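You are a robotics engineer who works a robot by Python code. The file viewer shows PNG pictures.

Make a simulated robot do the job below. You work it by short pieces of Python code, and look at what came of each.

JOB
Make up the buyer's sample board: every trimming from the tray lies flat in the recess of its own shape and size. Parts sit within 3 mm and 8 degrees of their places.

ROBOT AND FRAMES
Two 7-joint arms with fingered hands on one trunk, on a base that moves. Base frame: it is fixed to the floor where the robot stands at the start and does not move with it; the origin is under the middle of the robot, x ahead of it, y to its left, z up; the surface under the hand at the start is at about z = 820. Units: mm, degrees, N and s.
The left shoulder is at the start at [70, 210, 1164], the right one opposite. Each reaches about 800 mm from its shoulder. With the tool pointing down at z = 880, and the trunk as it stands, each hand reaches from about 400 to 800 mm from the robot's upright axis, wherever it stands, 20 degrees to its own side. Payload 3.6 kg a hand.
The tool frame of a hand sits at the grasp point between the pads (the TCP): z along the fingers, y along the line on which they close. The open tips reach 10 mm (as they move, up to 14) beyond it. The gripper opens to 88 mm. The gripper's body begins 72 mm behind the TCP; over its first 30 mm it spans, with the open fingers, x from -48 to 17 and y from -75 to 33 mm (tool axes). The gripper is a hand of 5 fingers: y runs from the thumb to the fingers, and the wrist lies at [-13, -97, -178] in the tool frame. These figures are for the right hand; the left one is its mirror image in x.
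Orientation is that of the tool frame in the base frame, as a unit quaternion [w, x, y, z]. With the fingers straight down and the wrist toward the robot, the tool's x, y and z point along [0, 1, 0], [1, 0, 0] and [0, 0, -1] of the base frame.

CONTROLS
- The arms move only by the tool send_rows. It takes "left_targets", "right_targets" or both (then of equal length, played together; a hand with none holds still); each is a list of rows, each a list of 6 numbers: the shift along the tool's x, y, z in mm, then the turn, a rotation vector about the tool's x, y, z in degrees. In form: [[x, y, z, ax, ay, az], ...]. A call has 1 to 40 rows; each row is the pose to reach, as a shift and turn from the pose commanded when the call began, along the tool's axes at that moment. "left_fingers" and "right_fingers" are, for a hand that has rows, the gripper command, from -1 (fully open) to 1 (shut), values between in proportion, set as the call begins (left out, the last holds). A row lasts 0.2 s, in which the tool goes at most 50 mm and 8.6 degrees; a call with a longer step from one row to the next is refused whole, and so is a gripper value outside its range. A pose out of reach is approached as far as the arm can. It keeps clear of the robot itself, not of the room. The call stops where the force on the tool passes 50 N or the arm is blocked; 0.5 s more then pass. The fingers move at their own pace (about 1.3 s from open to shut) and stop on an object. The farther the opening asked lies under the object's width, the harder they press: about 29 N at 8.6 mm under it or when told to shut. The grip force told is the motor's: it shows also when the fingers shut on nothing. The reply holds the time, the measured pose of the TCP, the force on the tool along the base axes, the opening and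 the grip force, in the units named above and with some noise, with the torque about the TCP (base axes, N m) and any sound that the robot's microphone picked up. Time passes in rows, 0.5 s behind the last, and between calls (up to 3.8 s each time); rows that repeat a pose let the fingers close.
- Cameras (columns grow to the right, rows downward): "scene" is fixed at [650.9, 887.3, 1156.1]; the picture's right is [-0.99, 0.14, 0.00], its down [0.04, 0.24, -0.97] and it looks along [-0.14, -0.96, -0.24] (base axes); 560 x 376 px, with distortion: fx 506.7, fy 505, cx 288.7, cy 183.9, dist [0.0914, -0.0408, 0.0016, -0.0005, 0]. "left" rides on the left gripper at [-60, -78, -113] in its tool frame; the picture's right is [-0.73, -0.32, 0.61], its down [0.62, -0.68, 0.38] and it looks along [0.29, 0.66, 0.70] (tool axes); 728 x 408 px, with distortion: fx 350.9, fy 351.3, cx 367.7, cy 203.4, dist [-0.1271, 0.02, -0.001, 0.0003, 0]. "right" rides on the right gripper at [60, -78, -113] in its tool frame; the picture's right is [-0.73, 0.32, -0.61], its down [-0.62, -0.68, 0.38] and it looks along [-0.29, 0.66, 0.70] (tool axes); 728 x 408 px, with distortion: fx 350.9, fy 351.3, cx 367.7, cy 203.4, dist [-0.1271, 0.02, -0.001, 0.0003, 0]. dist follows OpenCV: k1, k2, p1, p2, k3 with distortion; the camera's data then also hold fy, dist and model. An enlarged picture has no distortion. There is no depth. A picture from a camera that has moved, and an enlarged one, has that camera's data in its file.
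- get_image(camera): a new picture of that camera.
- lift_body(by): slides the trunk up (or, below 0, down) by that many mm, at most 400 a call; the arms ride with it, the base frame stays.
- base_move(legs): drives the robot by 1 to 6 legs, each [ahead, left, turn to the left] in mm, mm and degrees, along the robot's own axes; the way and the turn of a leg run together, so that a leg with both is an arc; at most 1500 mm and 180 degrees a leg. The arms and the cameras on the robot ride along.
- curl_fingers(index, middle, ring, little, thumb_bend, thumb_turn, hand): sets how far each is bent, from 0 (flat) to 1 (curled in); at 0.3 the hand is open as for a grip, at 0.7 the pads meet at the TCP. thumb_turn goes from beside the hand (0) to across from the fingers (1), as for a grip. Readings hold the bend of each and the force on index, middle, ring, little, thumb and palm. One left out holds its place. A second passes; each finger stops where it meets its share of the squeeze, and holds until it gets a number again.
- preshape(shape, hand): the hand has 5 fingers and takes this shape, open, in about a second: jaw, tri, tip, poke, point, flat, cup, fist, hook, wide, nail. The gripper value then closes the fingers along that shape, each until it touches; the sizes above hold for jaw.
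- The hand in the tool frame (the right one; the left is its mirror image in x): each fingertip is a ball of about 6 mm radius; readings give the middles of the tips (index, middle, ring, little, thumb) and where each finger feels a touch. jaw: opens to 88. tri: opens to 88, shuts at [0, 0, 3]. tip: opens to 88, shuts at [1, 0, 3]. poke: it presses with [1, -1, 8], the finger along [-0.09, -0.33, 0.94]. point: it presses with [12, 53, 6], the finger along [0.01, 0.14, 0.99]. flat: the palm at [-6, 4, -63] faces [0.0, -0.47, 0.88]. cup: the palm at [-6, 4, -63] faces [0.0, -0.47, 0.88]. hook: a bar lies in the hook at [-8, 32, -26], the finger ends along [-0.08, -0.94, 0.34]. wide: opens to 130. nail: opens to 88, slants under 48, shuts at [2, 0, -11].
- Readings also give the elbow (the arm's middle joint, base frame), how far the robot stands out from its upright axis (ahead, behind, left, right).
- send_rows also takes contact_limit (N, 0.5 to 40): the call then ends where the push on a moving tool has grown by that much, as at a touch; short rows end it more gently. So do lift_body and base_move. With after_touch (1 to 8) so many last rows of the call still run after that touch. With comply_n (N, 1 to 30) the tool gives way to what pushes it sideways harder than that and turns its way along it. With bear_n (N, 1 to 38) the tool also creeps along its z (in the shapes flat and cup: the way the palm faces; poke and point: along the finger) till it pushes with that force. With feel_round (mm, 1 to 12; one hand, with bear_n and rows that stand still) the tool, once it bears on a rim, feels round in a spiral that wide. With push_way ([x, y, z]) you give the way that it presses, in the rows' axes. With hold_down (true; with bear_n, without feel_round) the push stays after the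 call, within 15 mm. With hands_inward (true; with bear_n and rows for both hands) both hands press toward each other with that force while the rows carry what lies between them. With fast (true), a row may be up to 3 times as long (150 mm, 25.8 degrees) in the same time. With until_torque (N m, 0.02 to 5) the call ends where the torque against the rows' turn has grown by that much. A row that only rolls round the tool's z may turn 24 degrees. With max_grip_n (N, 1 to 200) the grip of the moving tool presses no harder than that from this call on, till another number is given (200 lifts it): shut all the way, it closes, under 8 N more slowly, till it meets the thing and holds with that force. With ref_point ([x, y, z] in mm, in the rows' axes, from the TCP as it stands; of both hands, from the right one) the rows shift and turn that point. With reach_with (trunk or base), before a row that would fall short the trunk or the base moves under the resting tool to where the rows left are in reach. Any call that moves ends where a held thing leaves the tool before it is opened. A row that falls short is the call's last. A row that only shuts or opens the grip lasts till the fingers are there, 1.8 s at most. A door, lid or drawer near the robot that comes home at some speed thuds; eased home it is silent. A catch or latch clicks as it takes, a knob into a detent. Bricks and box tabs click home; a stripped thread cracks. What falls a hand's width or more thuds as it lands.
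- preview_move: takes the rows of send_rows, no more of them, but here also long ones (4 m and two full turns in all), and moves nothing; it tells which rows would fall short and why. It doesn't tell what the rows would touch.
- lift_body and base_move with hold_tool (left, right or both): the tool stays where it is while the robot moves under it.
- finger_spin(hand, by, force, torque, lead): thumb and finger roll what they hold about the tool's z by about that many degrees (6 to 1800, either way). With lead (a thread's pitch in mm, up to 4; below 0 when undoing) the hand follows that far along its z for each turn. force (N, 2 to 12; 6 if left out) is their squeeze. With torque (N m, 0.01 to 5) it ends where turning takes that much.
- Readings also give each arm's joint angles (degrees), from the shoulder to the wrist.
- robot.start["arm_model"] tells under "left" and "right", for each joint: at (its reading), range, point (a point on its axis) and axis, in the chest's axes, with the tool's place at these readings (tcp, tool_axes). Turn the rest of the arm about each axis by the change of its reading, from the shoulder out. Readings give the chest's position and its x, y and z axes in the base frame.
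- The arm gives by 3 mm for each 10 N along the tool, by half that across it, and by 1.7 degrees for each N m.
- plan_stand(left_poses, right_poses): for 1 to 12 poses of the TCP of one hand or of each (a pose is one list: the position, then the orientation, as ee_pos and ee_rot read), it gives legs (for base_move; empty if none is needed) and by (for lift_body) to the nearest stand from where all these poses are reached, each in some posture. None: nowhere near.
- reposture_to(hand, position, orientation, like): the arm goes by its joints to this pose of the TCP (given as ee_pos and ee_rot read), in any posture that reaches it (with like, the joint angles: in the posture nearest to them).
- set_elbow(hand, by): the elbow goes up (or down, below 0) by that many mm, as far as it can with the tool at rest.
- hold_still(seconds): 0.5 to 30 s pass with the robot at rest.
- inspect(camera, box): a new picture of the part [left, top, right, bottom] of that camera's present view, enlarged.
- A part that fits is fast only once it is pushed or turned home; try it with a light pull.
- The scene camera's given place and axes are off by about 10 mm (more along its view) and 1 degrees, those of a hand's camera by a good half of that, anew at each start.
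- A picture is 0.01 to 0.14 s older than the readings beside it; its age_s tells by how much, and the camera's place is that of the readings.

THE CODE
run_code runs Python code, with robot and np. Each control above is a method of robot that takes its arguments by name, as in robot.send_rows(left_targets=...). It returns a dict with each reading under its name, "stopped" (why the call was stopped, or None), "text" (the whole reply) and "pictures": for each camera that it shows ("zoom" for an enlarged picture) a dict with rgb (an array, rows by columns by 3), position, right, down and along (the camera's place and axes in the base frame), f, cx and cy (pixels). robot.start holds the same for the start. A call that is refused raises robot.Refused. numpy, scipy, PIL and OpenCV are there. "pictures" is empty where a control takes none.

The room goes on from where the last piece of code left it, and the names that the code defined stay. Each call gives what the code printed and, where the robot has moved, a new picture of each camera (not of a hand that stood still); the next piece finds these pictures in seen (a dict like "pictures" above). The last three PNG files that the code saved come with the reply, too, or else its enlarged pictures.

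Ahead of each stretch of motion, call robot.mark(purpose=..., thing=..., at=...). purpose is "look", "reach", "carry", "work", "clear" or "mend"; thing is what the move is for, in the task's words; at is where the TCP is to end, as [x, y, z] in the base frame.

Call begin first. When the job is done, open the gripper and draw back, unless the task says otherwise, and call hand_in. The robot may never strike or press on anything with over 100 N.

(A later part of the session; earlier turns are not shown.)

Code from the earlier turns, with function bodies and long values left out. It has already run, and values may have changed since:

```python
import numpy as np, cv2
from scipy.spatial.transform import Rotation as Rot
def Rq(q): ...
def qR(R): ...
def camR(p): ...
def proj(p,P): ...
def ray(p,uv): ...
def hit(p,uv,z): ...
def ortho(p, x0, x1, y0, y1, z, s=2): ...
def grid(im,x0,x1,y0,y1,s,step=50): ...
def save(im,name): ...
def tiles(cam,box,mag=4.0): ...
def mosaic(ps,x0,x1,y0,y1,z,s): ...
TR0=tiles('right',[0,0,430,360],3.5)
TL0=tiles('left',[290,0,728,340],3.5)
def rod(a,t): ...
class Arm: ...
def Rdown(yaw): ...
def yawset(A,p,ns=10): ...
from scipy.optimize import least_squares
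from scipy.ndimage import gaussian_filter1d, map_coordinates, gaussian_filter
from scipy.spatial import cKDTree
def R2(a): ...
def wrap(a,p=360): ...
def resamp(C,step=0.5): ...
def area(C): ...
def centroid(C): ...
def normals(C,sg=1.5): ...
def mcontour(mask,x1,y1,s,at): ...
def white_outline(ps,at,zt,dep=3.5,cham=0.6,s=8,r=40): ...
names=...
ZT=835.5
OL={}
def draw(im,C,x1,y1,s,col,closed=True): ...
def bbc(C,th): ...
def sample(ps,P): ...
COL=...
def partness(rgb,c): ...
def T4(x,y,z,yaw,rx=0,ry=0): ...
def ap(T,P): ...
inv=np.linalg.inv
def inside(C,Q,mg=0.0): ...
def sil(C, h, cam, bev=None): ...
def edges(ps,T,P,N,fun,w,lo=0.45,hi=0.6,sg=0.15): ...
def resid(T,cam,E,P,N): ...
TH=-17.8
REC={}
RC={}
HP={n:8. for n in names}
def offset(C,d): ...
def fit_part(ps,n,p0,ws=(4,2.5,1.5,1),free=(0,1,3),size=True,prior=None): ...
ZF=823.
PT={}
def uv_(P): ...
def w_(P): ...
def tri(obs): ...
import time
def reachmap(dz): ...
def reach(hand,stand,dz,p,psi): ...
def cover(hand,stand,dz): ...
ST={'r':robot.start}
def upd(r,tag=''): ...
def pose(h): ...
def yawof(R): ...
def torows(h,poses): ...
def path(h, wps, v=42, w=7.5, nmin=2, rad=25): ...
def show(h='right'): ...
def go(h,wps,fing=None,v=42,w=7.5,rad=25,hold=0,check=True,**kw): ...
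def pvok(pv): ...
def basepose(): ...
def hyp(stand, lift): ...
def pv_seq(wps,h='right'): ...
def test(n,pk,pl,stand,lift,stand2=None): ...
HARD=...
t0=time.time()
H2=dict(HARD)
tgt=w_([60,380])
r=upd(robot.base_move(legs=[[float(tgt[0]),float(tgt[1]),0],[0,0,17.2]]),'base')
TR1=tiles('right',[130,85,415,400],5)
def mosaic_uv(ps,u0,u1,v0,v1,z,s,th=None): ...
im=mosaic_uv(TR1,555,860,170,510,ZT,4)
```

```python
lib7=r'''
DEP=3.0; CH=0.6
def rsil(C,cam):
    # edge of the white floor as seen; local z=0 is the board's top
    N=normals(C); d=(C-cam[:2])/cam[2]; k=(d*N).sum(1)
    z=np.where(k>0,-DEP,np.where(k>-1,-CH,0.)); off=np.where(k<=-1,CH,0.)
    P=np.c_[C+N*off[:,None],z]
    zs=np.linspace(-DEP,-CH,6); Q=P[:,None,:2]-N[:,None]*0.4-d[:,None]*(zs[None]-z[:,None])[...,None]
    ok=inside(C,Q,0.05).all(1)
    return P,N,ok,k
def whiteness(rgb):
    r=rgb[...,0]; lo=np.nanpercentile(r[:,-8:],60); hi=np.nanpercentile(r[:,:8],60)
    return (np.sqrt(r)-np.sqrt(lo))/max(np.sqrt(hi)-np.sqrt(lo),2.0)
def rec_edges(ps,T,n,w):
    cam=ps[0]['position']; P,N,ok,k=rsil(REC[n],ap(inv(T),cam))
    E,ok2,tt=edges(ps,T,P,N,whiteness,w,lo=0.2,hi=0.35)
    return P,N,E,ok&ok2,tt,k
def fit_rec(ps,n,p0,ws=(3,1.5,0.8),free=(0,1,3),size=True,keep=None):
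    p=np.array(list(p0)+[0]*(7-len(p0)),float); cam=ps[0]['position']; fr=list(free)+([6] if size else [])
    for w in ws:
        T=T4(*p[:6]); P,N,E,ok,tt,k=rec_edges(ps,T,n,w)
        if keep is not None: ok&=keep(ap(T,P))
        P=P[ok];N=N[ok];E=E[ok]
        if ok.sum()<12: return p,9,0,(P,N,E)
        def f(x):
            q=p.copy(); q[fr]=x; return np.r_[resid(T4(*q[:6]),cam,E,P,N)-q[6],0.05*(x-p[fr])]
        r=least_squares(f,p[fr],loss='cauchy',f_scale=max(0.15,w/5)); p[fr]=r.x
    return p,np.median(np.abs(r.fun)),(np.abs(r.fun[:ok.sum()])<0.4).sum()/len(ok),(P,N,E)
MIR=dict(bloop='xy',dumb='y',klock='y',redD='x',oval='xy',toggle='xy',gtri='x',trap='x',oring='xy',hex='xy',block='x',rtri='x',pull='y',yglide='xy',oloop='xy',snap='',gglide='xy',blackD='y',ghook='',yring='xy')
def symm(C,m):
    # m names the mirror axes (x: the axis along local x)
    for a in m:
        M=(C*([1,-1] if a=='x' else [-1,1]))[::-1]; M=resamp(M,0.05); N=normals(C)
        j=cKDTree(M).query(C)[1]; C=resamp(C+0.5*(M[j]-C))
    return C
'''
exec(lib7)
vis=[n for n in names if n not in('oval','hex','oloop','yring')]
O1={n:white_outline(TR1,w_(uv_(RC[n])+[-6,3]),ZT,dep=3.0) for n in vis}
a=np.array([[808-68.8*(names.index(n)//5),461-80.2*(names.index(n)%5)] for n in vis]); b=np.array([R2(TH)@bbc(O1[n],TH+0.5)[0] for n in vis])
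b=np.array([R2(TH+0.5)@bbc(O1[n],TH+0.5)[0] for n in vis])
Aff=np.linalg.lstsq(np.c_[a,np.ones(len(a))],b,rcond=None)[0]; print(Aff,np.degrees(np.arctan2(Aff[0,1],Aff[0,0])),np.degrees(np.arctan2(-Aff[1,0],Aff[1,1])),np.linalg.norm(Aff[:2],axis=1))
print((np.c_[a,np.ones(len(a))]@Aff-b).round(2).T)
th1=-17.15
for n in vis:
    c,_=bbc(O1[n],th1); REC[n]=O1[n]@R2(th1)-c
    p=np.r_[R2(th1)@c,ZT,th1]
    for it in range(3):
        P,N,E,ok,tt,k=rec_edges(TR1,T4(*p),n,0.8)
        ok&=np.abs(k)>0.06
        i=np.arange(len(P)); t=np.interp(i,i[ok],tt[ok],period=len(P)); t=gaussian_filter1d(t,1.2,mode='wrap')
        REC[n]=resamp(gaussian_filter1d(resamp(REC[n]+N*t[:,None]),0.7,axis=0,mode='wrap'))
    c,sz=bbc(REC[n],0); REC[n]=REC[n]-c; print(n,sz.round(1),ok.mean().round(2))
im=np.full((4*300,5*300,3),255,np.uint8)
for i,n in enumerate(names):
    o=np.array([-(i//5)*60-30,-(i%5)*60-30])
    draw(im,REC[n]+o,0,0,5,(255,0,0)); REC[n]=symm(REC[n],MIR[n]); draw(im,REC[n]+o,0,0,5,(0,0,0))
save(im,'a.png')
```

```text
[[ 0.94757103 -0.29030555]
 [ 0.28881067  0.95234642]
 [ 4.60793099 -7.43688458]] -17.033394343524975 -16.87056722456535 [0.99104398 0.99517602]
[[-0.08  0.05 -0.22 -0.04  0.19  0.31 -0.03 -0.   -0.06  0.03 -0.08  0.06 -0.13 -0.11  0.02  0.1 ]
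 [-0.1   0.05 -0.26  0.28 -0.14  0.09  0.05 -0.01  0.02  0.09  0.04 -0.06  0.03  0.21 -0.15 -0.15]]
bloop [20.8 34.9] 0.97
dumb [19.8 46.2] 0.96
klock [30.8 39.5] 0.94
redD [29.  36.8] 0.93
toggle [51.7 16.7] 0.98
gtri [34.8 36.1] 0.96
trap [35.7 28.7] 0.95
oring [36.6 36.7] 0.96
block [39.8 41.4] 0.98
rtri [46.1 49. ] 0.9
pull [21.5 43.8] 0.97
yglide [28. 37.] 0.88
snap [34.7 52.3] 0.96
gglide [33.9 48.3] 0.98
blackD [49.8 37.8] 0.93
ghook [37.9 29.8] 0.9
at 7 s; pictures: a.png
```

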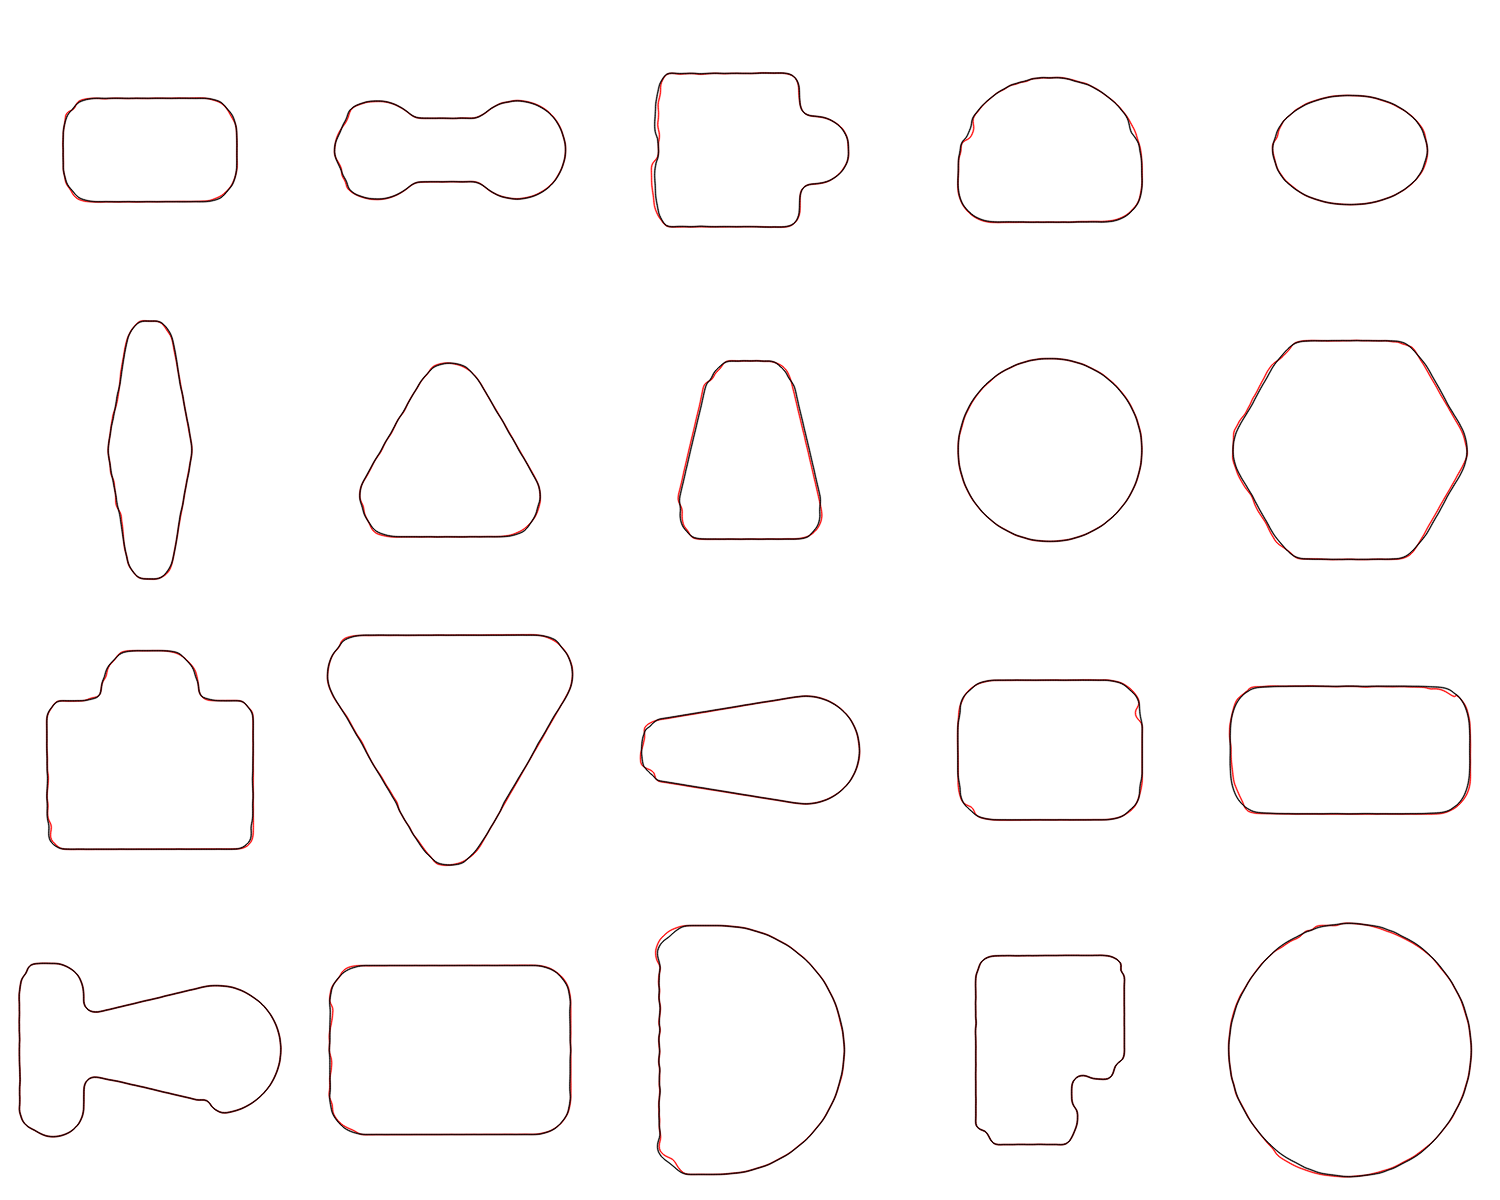

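```python
lib8=r'''
from scipy.spatial import ConvexHull
def sdpoly(Q,V,r):
    V=np.asarray(V,float); A_=V; B_=np.roll(V,-1,0); e=B_-A_; w=Q[:,None]-A_[None]
    t=np.clip((w*e).sum(-1)/np.maximum((e*e).sum(-1),1e-12),0,1); d=np.linalg.norm(w-t[...,None]*e,axis=-1).min(1)
    cr=e[None,:,0]*w[...,1]-e[None,:,1]*w[...,0]; ins=(cr>1e-12).all(1)|(cr<-1e-12).all(1)
    return np.where(ins,-d,d)-r
def rbox(Q,x0,x1,y0,y1,r):
    q=np.abs(Q-[(x0+x1)/2,(y0+y1)/2])-[(x1-x0)/2-r,(y1-y0)/2-r]
    return np.linalg.norm(np.maximum(q,0),axis=1)+np.minimum(q.max(1),0)-r
def circ(Q,x,y,r): return np.linalg.norm(Q-[x,y],axis=1)-r
def ngon(n,R,a0): a=np.radians(a0+np.arange(n)*360/n); return R*np.c_[np.cos(a),np.sin(a)]
def ucaps(Q,y1,r1,y2,r2):
    # hull of two circles on the y axis, y2>y1
    x=np.abs(Q[:,0]); y=Q[:,1]-y1; h=y2-y1; b=(r1-r2)/h; a=np.sqrt(1-b*b); k=-b*x+a*y
    return np.where(k<0,np.hypot(x,y)-r1,np.where(k>a*h,np.hypot(x,y-h)-r2,a*x+b*y-r1))
def dsh(Q,L,W,r,e):
    a=np.radians(np.linspace(-90,90,41)); R=W/2-r; V=np.c_[L/2-r-R*e+R*e*np.cos(a),R*np.sin(a)]
    return sdpoly(Q,np.vstack([V,[[-L/2+r,R],[-L/2+r,-R]]]),r)
def tri_(Q,H,r): R=(H-2*r)/1.5; return sdpoly(Q,ngon(3,R,0)-[R/4,0],r)
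def lock(Q,L,W,B,r,tw,tr): return np.minimum(rbox(Q,-L/2,-L/2+B,-W/2,W/2,r),rbox(Q,-5,L/2,-tw/2,tw/2,min(tr,tw/2)))
def ell(Q,a,b): t=np.radians(np.arange(0,360,4)); return sdpoly(Q,np.c_[(a/2-1)*np.cos(t),(b/2-1)*np.sin(t)],1)
rr=lambda Q,a,b,r: rbox(Q,-a/2,a/2,-b/2,b/2,r)
rot90=lambda Q: np.c_[-Q[:,1],Q[:,0]]
SH=dict(
 bloop=(rr,[20.8,34.9,6]),yglide=(rr,[28,37,6]),oloop=(rr,[25.6,48,6]),gglide=(rr,[33.9,48.3,6]),
 oring=(lambda Q,d:circ(Q,0,0,d/2),[36.6]),yring=(lambda Q,d:circ(Q,0,0,d/2),[49.6]),oval=(ell,[21.8,31]),
 hex=(lambda Q,w,r:sdpoly(Q,ngon(6,(w/2-r)/np.cos(np.pi/6),30),r),[43.3,4]),
 gtri=(tri_,[34.8,6]),rtri=(lambda Q,H,r:tri_(-Q,H,r),[46,6]),
 trap=(lambda Q,L,a,b,r:sdpoly(Q,[[L/2-r,a],[-L/2+r,b],[-L/2+r,-b],[L/2-r,-a]],r),[35.7,4,10.5,4]),
 toggle=(lambda Q,L,a,b,r:sdpoly(Q,[[L/2-r,a],[0,b],[-L/2+r,a],[-L/2+r,-a],[0,-b],[L/2-r,-a]],r),[51.7,1.3,5,3.3]),
 pull=(lambda Q,L,r1,r2:ucaps(Q,-L/2+r1,r1,L/2-r2,r2),[43.8,10.7,6]),
 dumb=(lambda Q,L,r1,r2,w:np.minimum(np.minimum(circ(Q,0,-L/2+r1,r1),circ(Q,0,L/2-r2,r2)),rbox(Q,-w/2,w/2,-13,13,0)),[46.5,9.9,9.9,12.8]),
 redD=(dsh,[29,36.8,6,1]),blackD=(lambda Q,*a:dsh(rot90(Q),*a),[37.5,49.8,6,1]),
 block=(lock,[39.8,41.4,30,3,20,7]),klock=(lambda Q,*a:lock(rot90(Q),*a),[39,30.8,29,3,14,6.5]),
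 ghook=(lambda Q,L,W,r,a,b,c,d:np.minimum(np.minimum(rbox(Q,-L/2,L/2,-W/2+a,W/2,r),rbox(Q,-L/2+b,L/2,-W/2,0,r)),rbox(Q,-L/2,-L/2+c,-W/2+d,5,r)),[37.9,29.8,2.5,10.5,13,7,8.5]),
 snap=(lambda Q,L,W,B,r,R,r2,y2,nx,ny,nr:np.minimum(np.minimum(rbox(Q,-W/2,W/2,L/2-B,L/2,min(r,B/2)),ucaps(Q,-L/2+R-0.6,R-0.6,y2,r2)+np.where(Q[:,0]<0,0,0)),np.minimum(circ(Q,0,-L/2+R-0.6,R-0.6),circ(Q,nx,ny,nr))),[52.3,34.7,13,6,13,6,13,-8.5,-14.5,4]),
)
def ucap2(Q,a,r1,b,r2):
    a=np.array(a,float); b=np.array(b,float); h=np.linalg.norm(b-a); e=(b-a)/h
    return ucaps(np.c_[(Q-a)@[e[1],-e[0]],(Q-a)@e],0,r1,h,r2)
def snapf(Q,L,W,B,r,R,w1,w2,g1,g2):
    yc=-L/2+R
    stem=sdpoly(Q,[[w1-1,L/2-B+2],[w2-1,yc+2],[-g2+1,yc+2],[-g1+1,L/2-B+2]],1)
    head=np.maximum(circ(Q,0,yc,R),np.where(Q[:,0]<0,Q[:,1]-yc-3.5,-99))
    return np.minimum(np.minimum(rbox(Q,-W/2,W/2,L/2-B,L/2,min(r,B/2)),stem),head)
SH['snap']=(snapf,[52.3,34.7,13,6,12.7,6,12.6,5,10.8])
SP={n:np.array(SH[n][1],float) for n in SH}
def outline(n,off=0,par=None):
    s=8; g=np.arange(-30,30,1/s); X,Y=np.meshgrid(g,g,indexing='ij'); Q=np.c_[X.ravel(),Y.ravel()]
    f=lambda Q:SH[n][0](Q,*(SP[n] if par is None else par))-off
    D=np.concatenate([f(Q[i:i+20000]) for i in range(0,len(Q),20000)]).reshape(X.shape)
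    c=max(cv2.findContours((D<0).astype(np.uint8),cv2.RETR_EXTERNAL,cv2.CHAIN_APPROX_NONE)[0],key=len)[:,0]
    C=np.c_[g[c[:,1]],g[c[:,0]]]
    if area(C)<0: C=C[::-1]
    C=resamp(gaussian_filter1d(C,2,axis=0,mode='wrap'))
    for k in range(3): C=C-normals(C,1)*np.clip(f(C),-0.2,0.2)[:,None]
    return resamp(C)
def whiteness(rgb):
    r=np.log(rgb[...,0]+25); lo=np.nanpercentile(r[:,-8:],60); hi=np.nanpercentile(r[:,:8],60)
    return (r-lo)/max(hi-lo,0.3)
def local_pts(T,cam,E,z):
    Ti=inv(T); c=ap(Ti,cam); e=ap(Ti,E); return (c+(e-c)*((z-c[2])/(e[:,2]-c[2]))[:,None])[:,:2]
'''
exec(lib8)
REC={n:outline(n) for n in names}
RP1={n:np.r_[R2(th1)@bbc(O1[n],th1)[0],ZT,th1] for n in vis}
RP0={n:np.r_[RC[n],ZT,TH] for n in OL}
im=np.full((4*300,5*300,3),255,np.uint8)
for i,n in enumerate(names):
    ps,p=(TR1,RP1[n]) if n in vis else (TL0,RP0[n])
    for w in (1.5,0.8,0.6):
        T=T4(*p); P,N,E,ok,tt,k=rec_edges(ps,T,n,w); Q=local_pts(T,ps[0]['position'],E[ok],P[ok,2])-N[ok]*np.where(k[ok]<=-1,CH,0)[:,None]
        x0=np.r_[0,0,SP[n]]
        r=least_squares(lambda x:np.r_[SH[n][0](Q-x[:2],*x[2:]),0.1*(x-x0)],x0,loss='cauchy',f_scale=0.15)
        SP[n]=r.x[2:]; p[:2]+=R2(p[3])@r.x[:2]; REC[n]=outline(n)
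    o=np.array([-(i//5)*60-30,-(i%5)*60-30]); draw(im,REC[n]+o,0,0,5,(0,0,0))
    for q in Q-r.x[:2]+o: cv2.circle(im,(int(-q[1]*5*16-8),int(-q[0]*5*16-8)),12,(255,0,0),-1,cv2.LINE_AA,4)
    print(n,SP[n].round(2),np.median(np.abs(r.fun)).round(3))
save(im,'a.png')
```

```text
bloop [20.75 34.79  6.83] 0.05
dumb [46.15  9.83  9.39 12.79] 0.071
klock [39.48 30.74 29.71  3.42 13.63  6.76] 0.042
redD [29.07 36.74  7.06  0.95] 0.061
oval [21.82 31.63] 0.074
toggle [51.75  0.5   4.42  4.05] 0.046
gtri [33.48  7.84] 0.049
trap [35.68  3.61  9.6   5.12] 0.021
oring [36.7] 0.043
hex [43.59  4.72] 0.075
block [39.76 41.27 29.74  3.33 19.55  7.52] 0.036
rtri [44.67  7.88] 0.048
<string>:15: RuntimeWarning: invalid value encountered in sqrt
pull [45.07 10.81  6.32] 0.038
yglide [27.96 36.81  7.1 ] 0.022
oloop [25.59 49.75  7.15] 0.053
snap [52.44 34.64 13.05  6.02 12.81  6.38 12.69  4.4  10.4 ] 0.034
gglide [33.83 48.31  7.17] 0.028
blackD [38.23 49.75  7.11  1.  ] 0.022
ghook [37.8  29.72  3.82 10.48 13.12  7.95  7.91] 0.02
yring [48.99] 0.191
at 7 s; pictures: a.png
```

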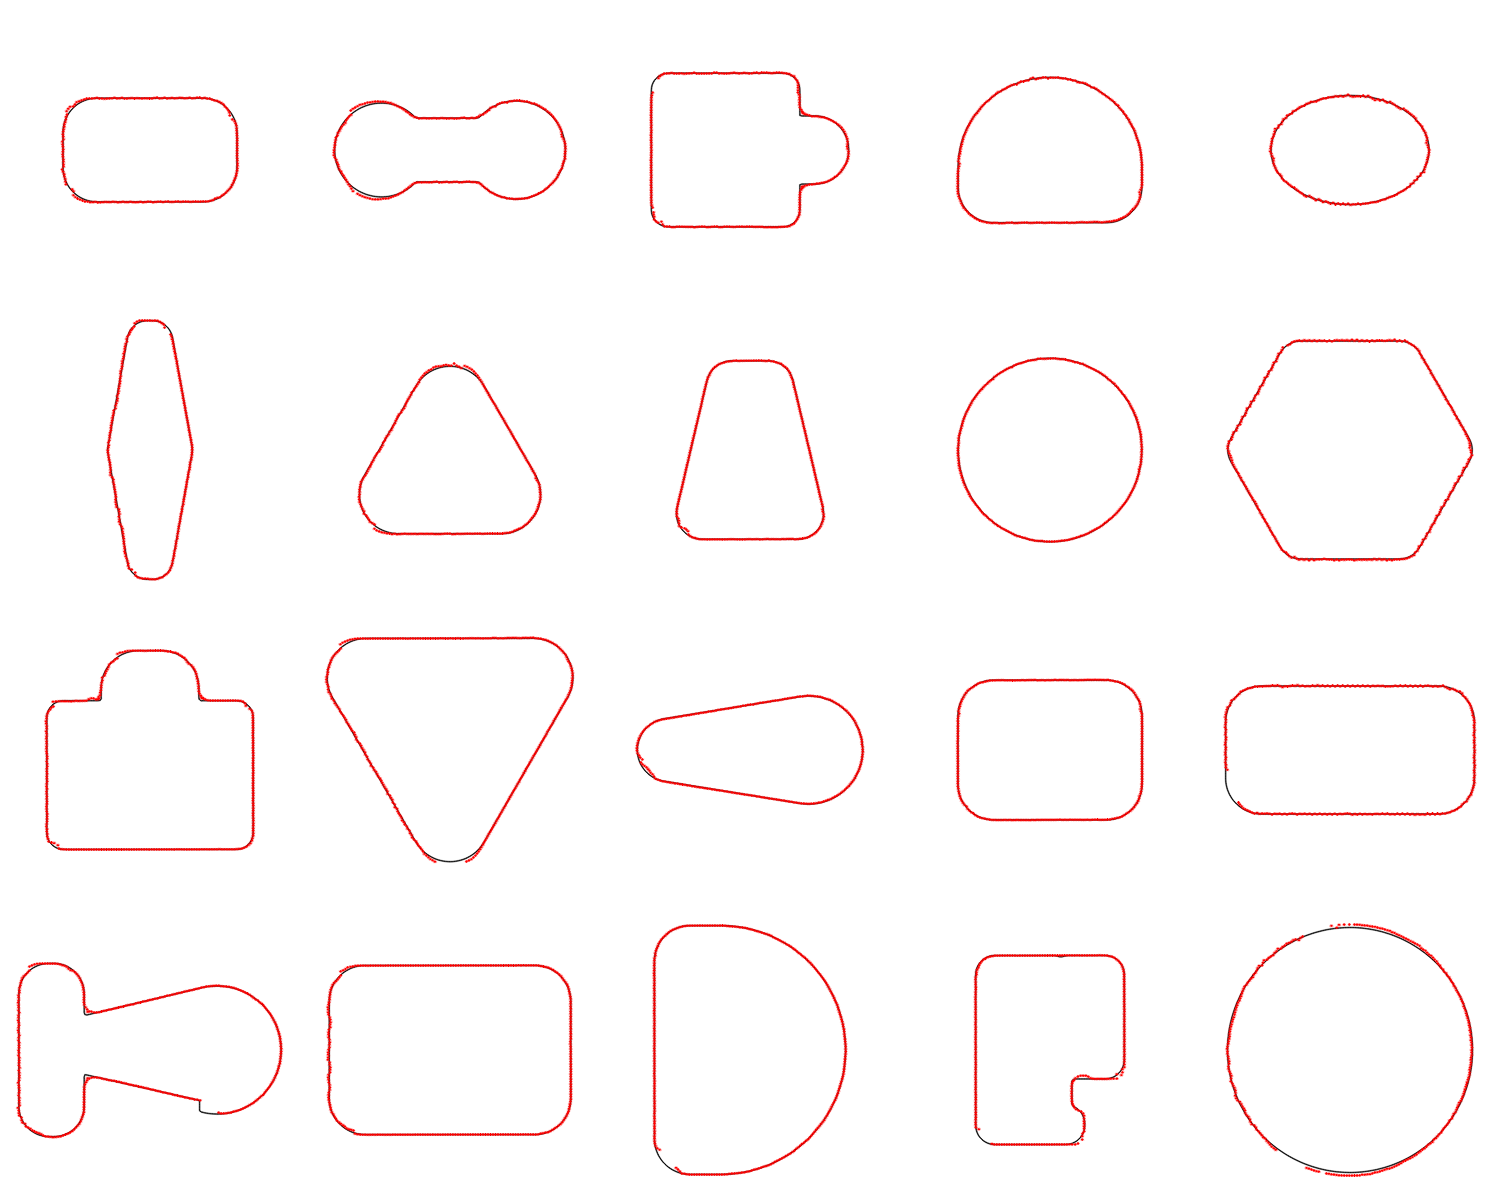

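```python
def iso(Q,H,W,r): return sdpoly(Q,[[H/2-r,0],[-H/2+r,W/2-r],[-H/2+r,-W/2+r]],r)
SH['gtri']=(iso,[34.8,36.1,7]); SH['rtri']=(lambda Q,*a:iso(-Q,*a),[46.1,49,7])
SH['dumb']=(lambda Q,L,r1,w:np.minimum(np.minimum(circ(Q,0,-L/2+r1,r1),circ(Q,0,L/2-r1,r1)),rbox(Q,-w/2,w/2,-13,13,0)),[46.4,9.85,12.8])
def snapf(Q,L,W,B,r,R,w1,w2,g1,g2):
    yc=-L/2+R
    stem=sdpoly(Q,[[w1-1,L/2-B+2],[w2-1,yc+2],[-g2+1,yc+2],[-g1+1,L/2-B+2]],1)
    head=np.maximum(circ(Q,0,yc,R),np.where(Q[:,0]<0,0.8*(Q[:,1]-yc-1.0)-0.6*(Q[:,0]+R),-99))
    return np.minimum(np.minimum(rbox(Q,-W/2,W/2,L/2-B,L/2,min(r,B/2)),stem),head)
SH['snap']=(snapf,SP['snap'])
def refit_rec(n,ps,p,ws=(1.2,0.8,0.6)):
    for w in ws:
        T=T4(*p); P,N,E,ok,tt,k=rec_edges(ps,T,n,w); Q=local_pts(T,ps[0]['position'],E[ok],P[ok,2])-N[ok]*np.where(k[ok]<=-1,CH,0)[:,None]
        x0=np.r_[0,0,SP[n]]
        r=least_squares(lambda x:np.r_[SH[n][0](Q-x[:2],*x[2:]),0.1*(x-x0)],x0,loss='cauchy',f_scale=0.15)
        SP[n]=r.x[2:]; p[:2]+=R2(p[3])@r.x[:2]; REC[n]=outline(n)
    print(n,SP[n].round(2),np.median(np.abs(r.fun)).round(3))
for n in ('gtri','rtri','dumb','snap'):
    SP[n]=np.array(SH[n][1],float); REC[n]=outline(n); refit_rec(n,TR1,RP1[n])
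SP['yring'][0]=49.7; REC['yring']=outline('yring')
PART={n:outline(n,-1.3) for n in names}
def partness(rgb,c):
    r,g,b=[rgb[...,i]+6 for i in range(3)]; S=r+g+b
    if c=='r': return (r-g)/S/0.36
    if c=='o': return (r-b)/S/0.42
    if c=='y': return ((r+g)/2-b)/S/0.36
    if c=='g': return (g-r)/S/0.28
    if c=='b': return (b-r)/S/0.40
    if c=='k': return 1.0-np.log(r/30)/1.5
for n in ('gtri','rtri'):
    for k in range(3):
        ct=np.array([-3.3 if n=='gtri' else 5.3,0]); p=PT[n].copy(); c=p[:2]+R2(p[3])@ct; p[3]+=120*k; p[:2]=c-R2(p[3])@ct
        for ps,sh in ((TR0,[0,0]),(TL0,[1,-5])):
            q,e,fr,E=fit_part(ps,n,[p[0]+sh[0],p[1]+sh[1],ZF,p[3]],ws=(3,2,1.5,1.5)); print(n,k,q.round(1),e.round(3),fr.round(2))
for n in names:
    q,e,fr,E=fit_part(TR0,n,PT[n][:4],ws=(3,2,1.2,0.8)); PT[n]=q; print(n,q[[0,1,3,6]].round(2),e.round(3),fr.round(2))
```

```text
gtri [33.88 36.14  7.71] 0.067
rtri [45.05 49.09  7.72] 0.051
dumb [46.2   9.79 12.77] 0.075
snap [52.45 34.64 13.06  6.02 12.78  6.37 12.69  4.39 10.44] 0.035
gtri 0 [ 773.4 -225.8  823.     6.8    0.     0.    -0.1] 0.125 1.0
gtri 0 [ 776.5 -230.8  823.     5.3    0.     0.     0.4] 0.094 1.0
gtri 1 [ 768.4 -223.7  823.   126.6    0.     0.    -0.1] 0.126 1.0
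gtri 1 [ 771.6 -228.5  823.   125.4    0.     0.     0.4] 0.1 1.0
gtri 2 [ 769.1 -229.   823.   246.8    0.     0.    -0.1] 0.106 1.0
gtri 2 [ 772.1 -233.9  823.   245.4    0.     0.     0.4] 0.078 1.0
rtri 0 [ 665.2 -400.8  823.     6.5    0.     0.    -0.3] 0.106 1.0
rtri 0 [ 664.5 -405.8  823.     5.     0.     0.     0.4] 0.141 1.0
rtri 1 [ 673.1 -404.3  823.   126.2    0.     0.    -0.3] 0.118 1.0
rtri 1 [ 672.3 -409.4  823.   125.     0.     0.     0.4] 0.091 1.0
rtri 2 [ 672.2 -395.7  823.   246.4    0.     0.    -0.3] 0.112 1.0
rtri 2 [ 671.6 -400.8  823.   244.9    0.     0.     0.4] 0.135 1.0
bloop [ 816.53 -254.65   35.35   -0.78] 0.15 0.84
dumb [ 409.41 -269.    -13.85    0.15] 0.106 0.81
klock [ 587.28 -401.72 -164.26    0.18] 0.083 0.87
redD [ 440.4  -216.15  150.49    0.03] 0.074 1.0
oval [ 662.07 -330.47  -10.36   -0.58] 0.115 1.0
toggle [ 741.15 -460.85   42.84    0.3 ] 0.139 1.0
gtri [ 773.46 -225.78    6.76   -0.05] 0.105 1.0
trap [ 366.79 -318.03  -81.6     0.32] 0.02 0.98
oring [ 496.43 -256.1  -101.66  -16.78] 0.0 0.0
hex [ 529.15 -363.44    1.11   -0.3 ] 0.084 1.0
block [ 431.17 -151.77   65.28    0.49] 0.105 0.99
rtri [ 665.19 -400.83    6.43   -0.27] 0.103 0.97
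pull [ 533.38 -142.5  -104.28    0.14] 0.09 1.0
yglide [ 622.03 -194.84    5.38   -0.44] 0.071 1.0
oloop [ 474.22 -303.42 -101.9    -0.31] 0.117 0.98
snap [ 426.14 -345.6   145.34    0.6 ] 0.103 0.84
gglide [ 589.9  -300.99   -6.26    0.09] 0.066 0.95
blackD [ 697.55 -218.9  -152.76   -0.5 ] 0.149 0.94
ghook [ 551.52 -202.79  -70.26   -0.32] 0.087 0.98
yring [ 763.19 -305.57   18.83  -13.92] 0.0 0.0
at 7 s; pictures: none, as the robot has not moved
```

```python
robot.mark(purpose='reach',thing='green slider (trimming) on the tray',at=[590,-301,830])
r=upd(robot.preshape(shape='nail',hand='right'),'preshape'); print(r['text'])
z=robot.inspect(camera='scene',box=[160,50,310,150])['pictures']['zoom']; save(z['rgb'],'a.png')
```

```text
time_s: 8.2
left_ee_pos: [409.6, 840.7, 1055.7]
left_ee_rot: [0.0, 0.726, 0.688, 0.002]
left_contact_force: [0.7, 0.8, 0.1]
left_moment: [-0.02, 0.02, 0.01]
left_grip_width: 87.7
left_grip_force: 0.0
left_shape: jaw
left_bend: [0.3, 0.3, 0.3, 0.3, 0.3, 0.97]
left_finger forces: [0.1, 0.1, 0.0, 0.0, 0.0, 0.0]
left_fingertips: [[-5.4, 49.0, 2.2], [9.5, 50.6, 3.3], [22.7, 49.7, -0.5], [36.2, 48.2, -16.0], [-0.4, -50.0, 1.0]]
left_joint angles: [129.2, 107.0, -107.4, 123.0, 93.2, -75.8, -2.0]
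left_elbow: [46.0, 835.1, 1117.8]
right_ee_pos: [625.0, 63.3, 1050.0]
right_ee_rot: [-0.001, 0.594, 0.804, -0.001]
right_contact_force: [0.1, -1.0, -0.4]
right_moment: [-0.02, 0.01, 0.02]
right_grip_width: 86.0
right_grip_force: 0.1
right_shape: nail
right_bend: [0.31, 0.92, 0.93, 0.91, 0.33, 0.97]
right_finger forces: [0.0, 0.0, 0.0, 0.0, 0.0, 0.0]
right_fingertips: [[0.0, 48.3, 2.1], [-8.6, -3.4, -38.0], [-21.1, -5.5, -42.8], [-30.7, -8.2, -45.8], [0.3, -49.3, 0.7]]
right_joint angles: [27.9, 134.1, -39.6, 135.5, 99.3, -26.8, 26.5]
right_elbow: [295.5, -89.7, 1353.3]
trunk travel left (down, up): [-702.0, 238.0]
robot x, y, heading: [171.7, 336.8, 17.0]
stands out: [444.0, 267.0, 574.0, 515.0]
chest position: [169.5, 337.0, 1165.4]
chest axes: [[0.9559, 0.2937, -0.0008], [-0.2937, 0.9559, -0.0002], [0.0007, 0.0004, 1.0]]
at 8 s; pictures: scene, a.png
```

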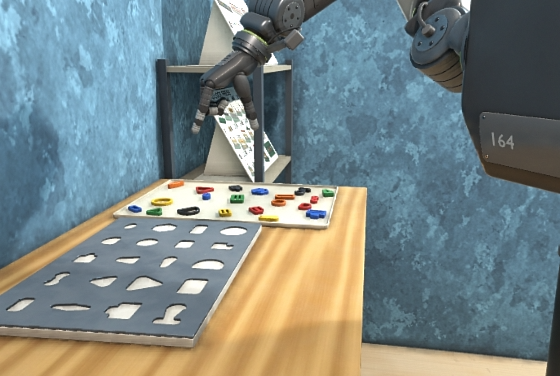

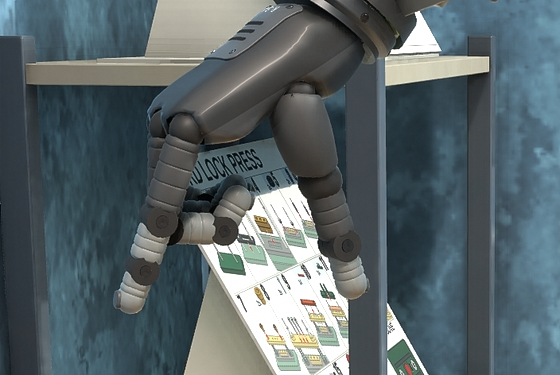

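```python
def fcmd(w): return float(np.clip(1-2*w/88,-1,1))
robot.mark(purpose='reach',thing='green slider (trimming) on the tray',at=[590,-301,828])
r=go('right',[([590,-301,900],-6.3)],fing=fcmd(42)); print(r['right_fingertips'],r['right_elbow'],r['chest position'])
TR2=tiles('right',[20,20,420,408],4); ST2=dict(ST['r']); print(len(TR2))
save(grid(mosaic(TR2,430,800,-420,-100,ZF,3),430,800,-420,-100,3),'a.png')
```

```text
t=11.2 right pos [ 589.1 -299.7  901.2] yaw -6.32 z-axis [ 0.0013 -0.0015] F [0.7, -0.1, 0.4] w 42.7 gf 0.0 q [75.0, 118.5, -103.3, 76.9, 128.1, -33.4, -38.4] stop None
[[0.1, 26.3, -10.8], [-7.3, -3.4, -39.0], [-20.7, -5.4, -45.7], [-30.8, -6.8, -52.4], [0.6, -26.4, -11.6]] [266.0, -149.0, 1190.9] [169.2, 336.3, 1165.7]
15
at 11 s; pictures: scene, right, a.png
```

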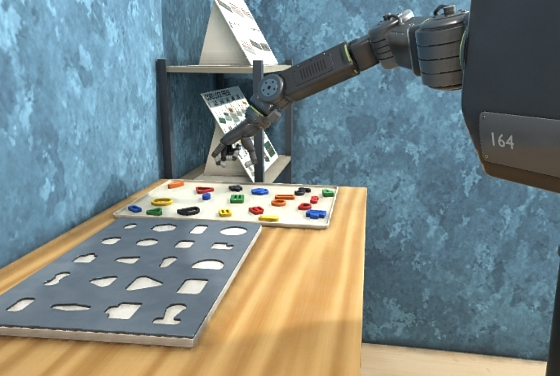

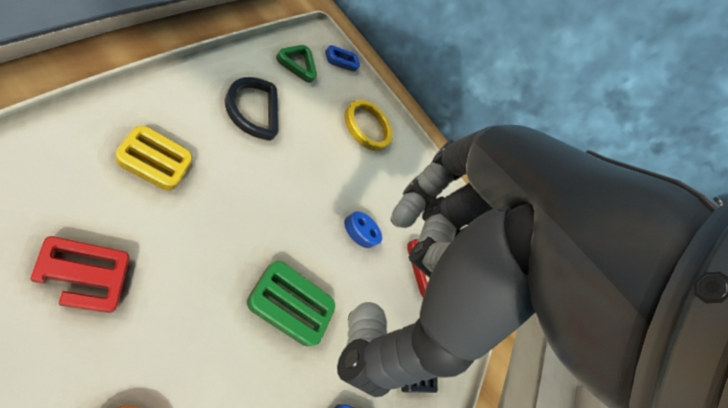

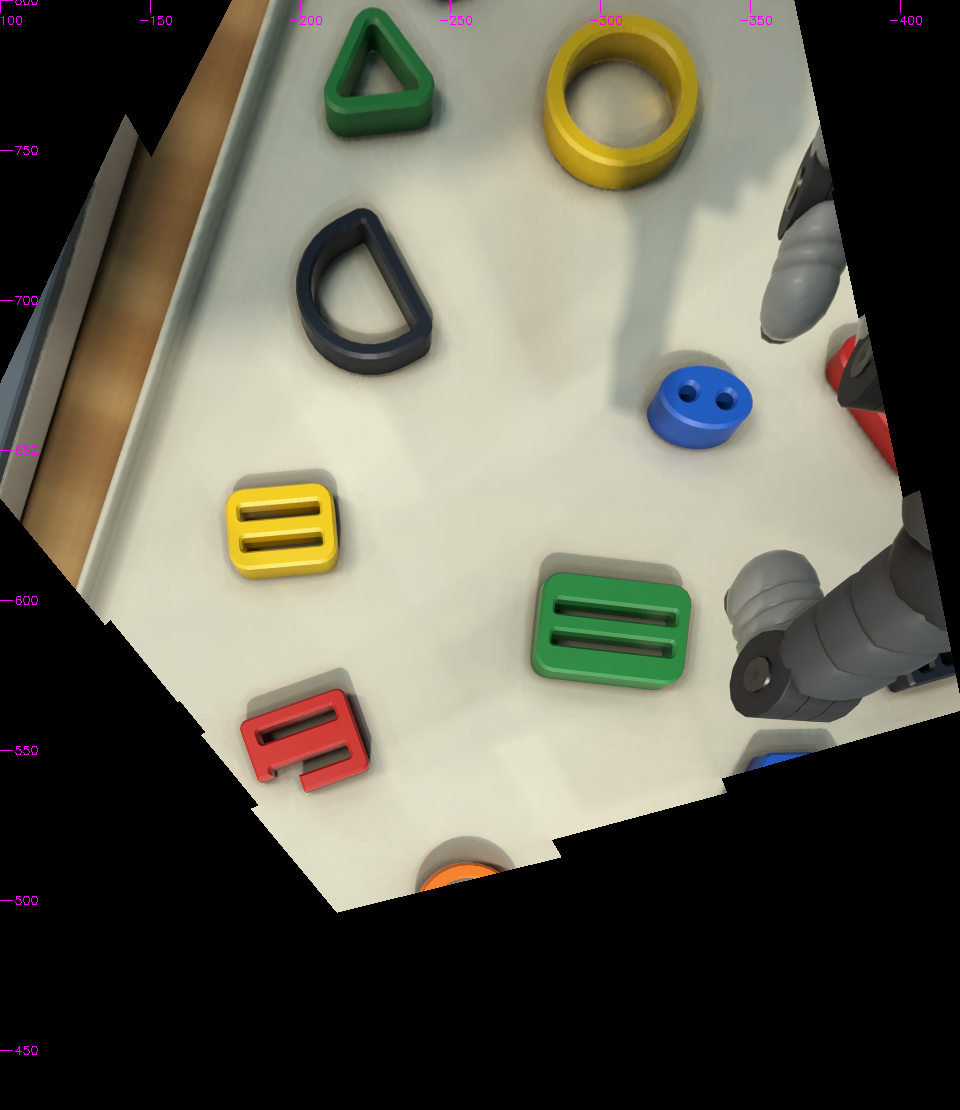

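```python
lib9=r'''
def gn(f,x0,sig,sc,it=8,s0=0.3):
    # robust Gauss-Newton; sig: prior widths about x0
    x=np.array(x0,float); sig=np.asarray(sig,float)
    for k in range(it):
        r=f(x); J=np.stack([(f(x+1e-3*np.eye(len(x))[i])-r)/1e-3 for i in range(len(x))],1)
        w=1/(1+(r/sc)**2)/s0**2; H=J.T@(J*w[:,None])+np.diag(1/sig**2)
        dx=-np.linalg.solve(H,J.T@(w*r)+(x-x0)/sig**2); x+=dx
        if np.abs(dx).max()<1e-3: break
    return x,f(x),H
def part_edges(ps,T,n,w,size=0,keep=None):
    cam=ps[0]['position']; P,N,ok,k=sil(PART[n],HP[n],ap(inv(T),cam))
    E,ok2,tt=edges(ps,T,P+np.c_[N*size,0*N[:,0]],N,lambda r:partness(r,COL[n]),w)
    g=ok&ok2
    if keep is not None: g&=keep(ap(T,P))
    return P[g],N[g],E[g],ok.sum()
def fit_part(ps,n,p0,ws=(4,2.5,1.5,0.8),sig=(10,10,0,10,0,0,0.5),keep=None):
    p0=np.array(list(p0)+[0]*(7-len(p0)),float); p=p0.copy(); cam=ps[0]['position']; sig=np.array(sig,float)
    if 'ring' in n: sig[3]=0
    fr=np.where(sig>0)[0]
    for w in ws:
        P,N,E,m=part_edges(ps,T4(*p[:6]),n,w,p[6],keep)
        if len(P)<12: return p,9,0,(P,N,E)
        def f(x):
            q=p.copy(); q[fr]=x; return resid(T4(*q[:6]),cam,E,P,N)-q[6]
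        # prior about p0, start from p
        x=p[fr].copy()
        for k in range(6):
            r=f(x); J=np.stack([(f(x+1e-3*np.eye(len(x))[i])-r)/1e-3 for i in range(len(x))],1)
            sc=max(0.15,w/5)*(2 if k<2 else 1); wt=1/(1+(r/sc)**2)/0.5**2
            x-=np.linalg.solve(J.T@(J*wt[:,None])+np.diag(1/sig[fr]**2),J.T@(wt*r)+(x-p0[fr])/sig[fr]**2)
        p[fr]=x; r=f(x)
    return p,np.median(np.abs(r)),(np.abs(r)<0.45).sum()/m,(P,N,E)
def fit_rec(ps,n,p0,ws=(3,1.5,0.8),sig=(10,10,0,5,0,0,0.5),keep=None):
    p0=np.array(list(p0)+[0]*(7-len(p0)),float); p=p0.copy(); cam=ps[0]['position']; sig=np.array(sig,float)
    if 'ring' in n: sig[3]=0
    fr=np.where(sig>0)[0]
    for w in ws:
        T=T4(*p[:6]); P,N,E,ok,tt,k=rec_edges(ps,T,n,w); m=len(ok)
        if keep is not None: ok&=keep(ap(T,P))
        P=P[ok];N=N[ok];E=E[ok]
        if ok.sum()<12: return p,9,0,(P,N,E)
        def f(x):
            q=p.copy(); q[fr]=x; return resid(T4(*q[:6]),cam,E,P,N)-q[6]
        x=p[fr].copy()
        for k in range(6):
            r=f(x); J=np.stack([(f(x+1e-3*np.eye(len(x))[i])-r)/1e-3 for i in range(len(x))],1)
            sc=max(0.15,w/5)*(2 if k<2 else 1); wt=1/(1+(r/sc)**2)/0.5**2
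            x-=np.linalg.solve(J.T@(J*wt[:,None])+np.diag(1/sig[fr]**2),J.T@(wt*r)+(x-p0[fr])/sig[fr]**2)
        p[fr]=x; r=f(x)
    return p,np.median(np.abs(r)),(np.abs(r)<0.45).sum()/m,(P,N,E)
def repose(ps,pos,Rc): return [{**p,'position':pos,'right':Rc[0],'down':Rc[1],'along':Rc[2]} for p in ps]
'''
exec(lib9)
import warnings; warnings.filterwarnings('ignore')
PT['oring']=np.array([496.4,-256.1,ZF,0,0,0,0]); PT['yring']=np.array([763.2,-305.6,ZF,0,0,0,0])
GRID={n:np.array([(1.5-i//5),(2-i%5)]) for i,n in enumerate(names)}
def search(fit,ps,n,p,rad=6):
    best=None
    for d in [(0,0)]+[(rad*np.cos(a),rad*np.sin(a)) for a in np.arange(6)*np.pi/3]:
        q=np.array(p[:4],float); q[:2]+=d; o=fit(ps,n,q)
        if best is None or o[2]>best[2]: best=o
        if best[2]>0.8: break
    return best
VIEWS=[]
def addview(name,cam,ps,stand,recs,parts,thr=0.7):
    v=dict(name=name,cam=cam,pos=ps[0]['position'].copy(),R=camR(ps[0]),stand=stand,obs={},ps=ps)
    for kind,dd,fit in (('rec',recs,fit_rec),('part',parts,fit_part)):
        for n,p in dd.items():
            if np.isnan(sample(ps,np.array([p[:3]],float))).any(): continue
            q,e,fr,_=search(fit,ps,n,p)
            if fr>thr:
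                X=q[:3]+[0,0,HP[n]/2 if kind=='part' else -1.5]; d=v['R']@(X-v['pos']); v['obs'][(kind,n)]=d/np.linalg.norm(d)
            print(name,kind,n,q[[0,1,3,6]].round(1),round(e,2),round(fr,2),end=' | ')
    print(); VIEWS.append(v); return v
addview('R0','right',TR0,0,{},PT)
addview('L0','left',TL0,0,RP0,{n:p+[1,-4,0,0,0,0,0] for n,p in PT.items()})
addview('R1','right',TR1,1,RP1,{})
addview('R2','right',TR2,1,{},PT);
```

```text
R0 part bloop [ 816.6 -254.8   35.5   -0.7] 0.15 0.8 | R0 part dumb [ 409.3 -269.   -14.6    0.1] 0.21 0.64 | R0 part klock [ 587.3 -401.7 -164.3    0.2] 0.09 0.87 | R0 part redD [ 440.4 -216.1  150.5    0. ] 0.08 0.95 | R0 part oval [ 662.1 -330.5  -10.3   -0.6] 0.12 0.97 | R0 part toggle [ 741.2 -460.8   42.9    0.3] 0.15 0.96 | R0 part gtri [ 773.5 -225.8    6.7   -0. ] 0.11 0.89 | R0 part trap [ 366.8 -318.   -81.6    0.3] 0.02 0.89 | R0 part oring [ 496.4 -255.6    0.     0. ] 0.11 1.0 | R0 part hex [ 529.2 -363.5    1.1   -0.3] 0.11 0.85 | R0 part block [ 431.2 -151.8   65.3    0.5] 0.11 0.92 | R0 part rtri [ 665.2 -400.8    6.4   -0.3] 0.1 0.9 | R0 part pull [ 533.4 -142.5 -104.3    0.1] 0.1 1.0 | R0 part yglide [ 622.  -194.8    5.4   -0.4] 0.07 0.93 | R0 part oloop [ 474.3 -303.5 -102.    -0.2] 0.14 0.86 | R0 part snap [ 426.1 -345.6  145.4    0.6] 0.11 0.75 | R0 part gglide [ 589.9 -301.    -6.4    0.1] 0.08 0.78 | R0 part blackD [ 697.5 -218.9 -152.8   -0.5] 0.16 0.85 | R0 part ghook [ 551.5 -202.7  -70.1   -0.3] 0.12 0.88 | R0 part yring [ 763.2 -305.4    0.     0.1] 0.13 0.95 | 
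L0 rec klock [861.4  40.2 -18.    0.2] 0.13 0.75 | L0 rec redD [836.7 -36.4 -18.1   0.1] 0.13 0.95 | L0 rec oval [ 812.2 -113.   -18.1   -0. ] 0.08 1.0 | L0 rec trap [795.6  61.  -17.5   0.1] 0.1 0.77 | L0 rec oring [771.1 -15.5 -17.8   0.1] 0.11 0.92 | L0 rec hex [746.5 -91.9 -17.9  -0. ] 0.08 0.99 | L0 rec rtri [754.8 157.8 -17.6   0.6] 0.07 0.94 | L0 rec pull [730.1  81.7 -18.1   0.1] 0.08 0.94 | L0 rec yglide [705.6   5.5 -17.7   0.1] 0.07 0.75 | L0 rec oloop [681.  -70.9 -17.9   0. ] 0.06 0.95 | L0 rec blackD [664.8 102.2 -17.   -0. ] 0.09 0.89 | L0 rec ghook [639.2  25.5 -17.4  -0.7] 0.09 0.73 | L0 rec yring [615.7 -50.  -17.8   0.5] 0.08 0.74 | L0 part bloop [ 820.8 -262.4   34.7   -0. ] 0.13 0.8 | L0 part redD [ 441.7 -215.7  149.5    0.1] 0.06 0.7 | L0 part oval [ 662.3 -334.4  -14.    -0.2] 0.1 0.99 | L0 part gtri [ 776.5 -230.8    5.2    0.4] 0.09 0.94 | L0 part oring [ 497.3 -256.2    0.     0.1] 0.07 0.97 | L0 part block [ 433.3 -151.9   64.4    0.3] 0.11 0.96 | L0 part rtri [ 664.5 -405.8    5.     0.4] 0.13 0.96 | L0 part pull [ 536.  -143.5 -105.     0.4] 0.05 0.92 | L0 part yglide [ 624.4 -197.8    4.4    0.2] 0.06 1.0 | L0 part gglide [ 590.  -303.9   -7.2    0.3] 0.07 0.76 | L0 part blackD [ 700.  -222.7 -153.2    0. ] 0.09 0.94 | L0 part ghook [ 554.  -204.3  -70.9   -0.4] 0.19 0.75 | L0 part yring [ 765.1 -311.2    0.     0.6] 0.12 0.98 | 
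R1 rec bloop [903.8 197.1 -16.9   0. ] 0.05 0.95 | R1 rec dumb [880.8 120.6 -16.9   0. ] 0.08 0.85 | R1 rec klock [857.7  44.6 -17.    0. ] 0.05 0.93 | R1 rec redD [834.3 -32.3 -16.4  -0. ] 0.05 1.0 | R1 rec toggle [838.6 217.1 -17.    0. ] 0.04 0.98 | R1 rec gtri [815.  140.8 -16.9   0. ] 0.07 0.92 | R1 rec trap [792.3  64.7 -17.    0. ] 0.02 0.99 | R1 rec oring [769.  -12.3 -17.2   0. ] 0.04 1.0 | R1 rec block [773.4 237.2 -17.1   0. ] 0.03 0.95 | R1 rec rtri [750.6 160.5 -17.1   0. ] 0.05 0.95 | R1 rec pull [726.9  84.7 -16.9   0. ] 0.02 0.96 | R1 rec yglide [703.5   7.9 -17.    0. ] 0.02 1.0 | R1 rec snap [708.2 257.  -17.    0. ] 0.03 0.94 | R1 rec gglide [684.9 180.7 -17.   -0. ] 0.02 0.99 | R1 rec blackD [661.7 104.8 -17.   -0. ] 0.02 0.96 | R1 rec ghook [638.2  28.  -17.1  -0. ] 0.02 0.92 | 
R2 part bloop [ 814.8 -256.1   35.3   -0.3] 0.07 0.79 | R2 part klock [ 584.6 -401.3 -164.    -0. ] 0.02 0.2 | R2 part oval [ 659.8 -330.1  -12.4   -0.2] 0.07 0.99 | R2 part gtri [ 771.  -225.5    6.1    0.1] 0.12 0.89 | R2 part yglide [ 620.7 -195.     5.1    0. ] 0.02 1.0 | R2 part gglide [ 587.7 -302.4   -6.5    0.3] 0.02 0.92 | R2 part blackD [ 695.6 -218.6 -152.4   -0.3] 0.06 0.89 | R2 part ghook [ 550.4 -202.7  -70.6    0.3] 0.06 0.9 | R2 part yring [ 760.6 -305.     0.     0.3] 0.1 1.0 |
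at 11 s; pictures: none, as the robot has not moved
```

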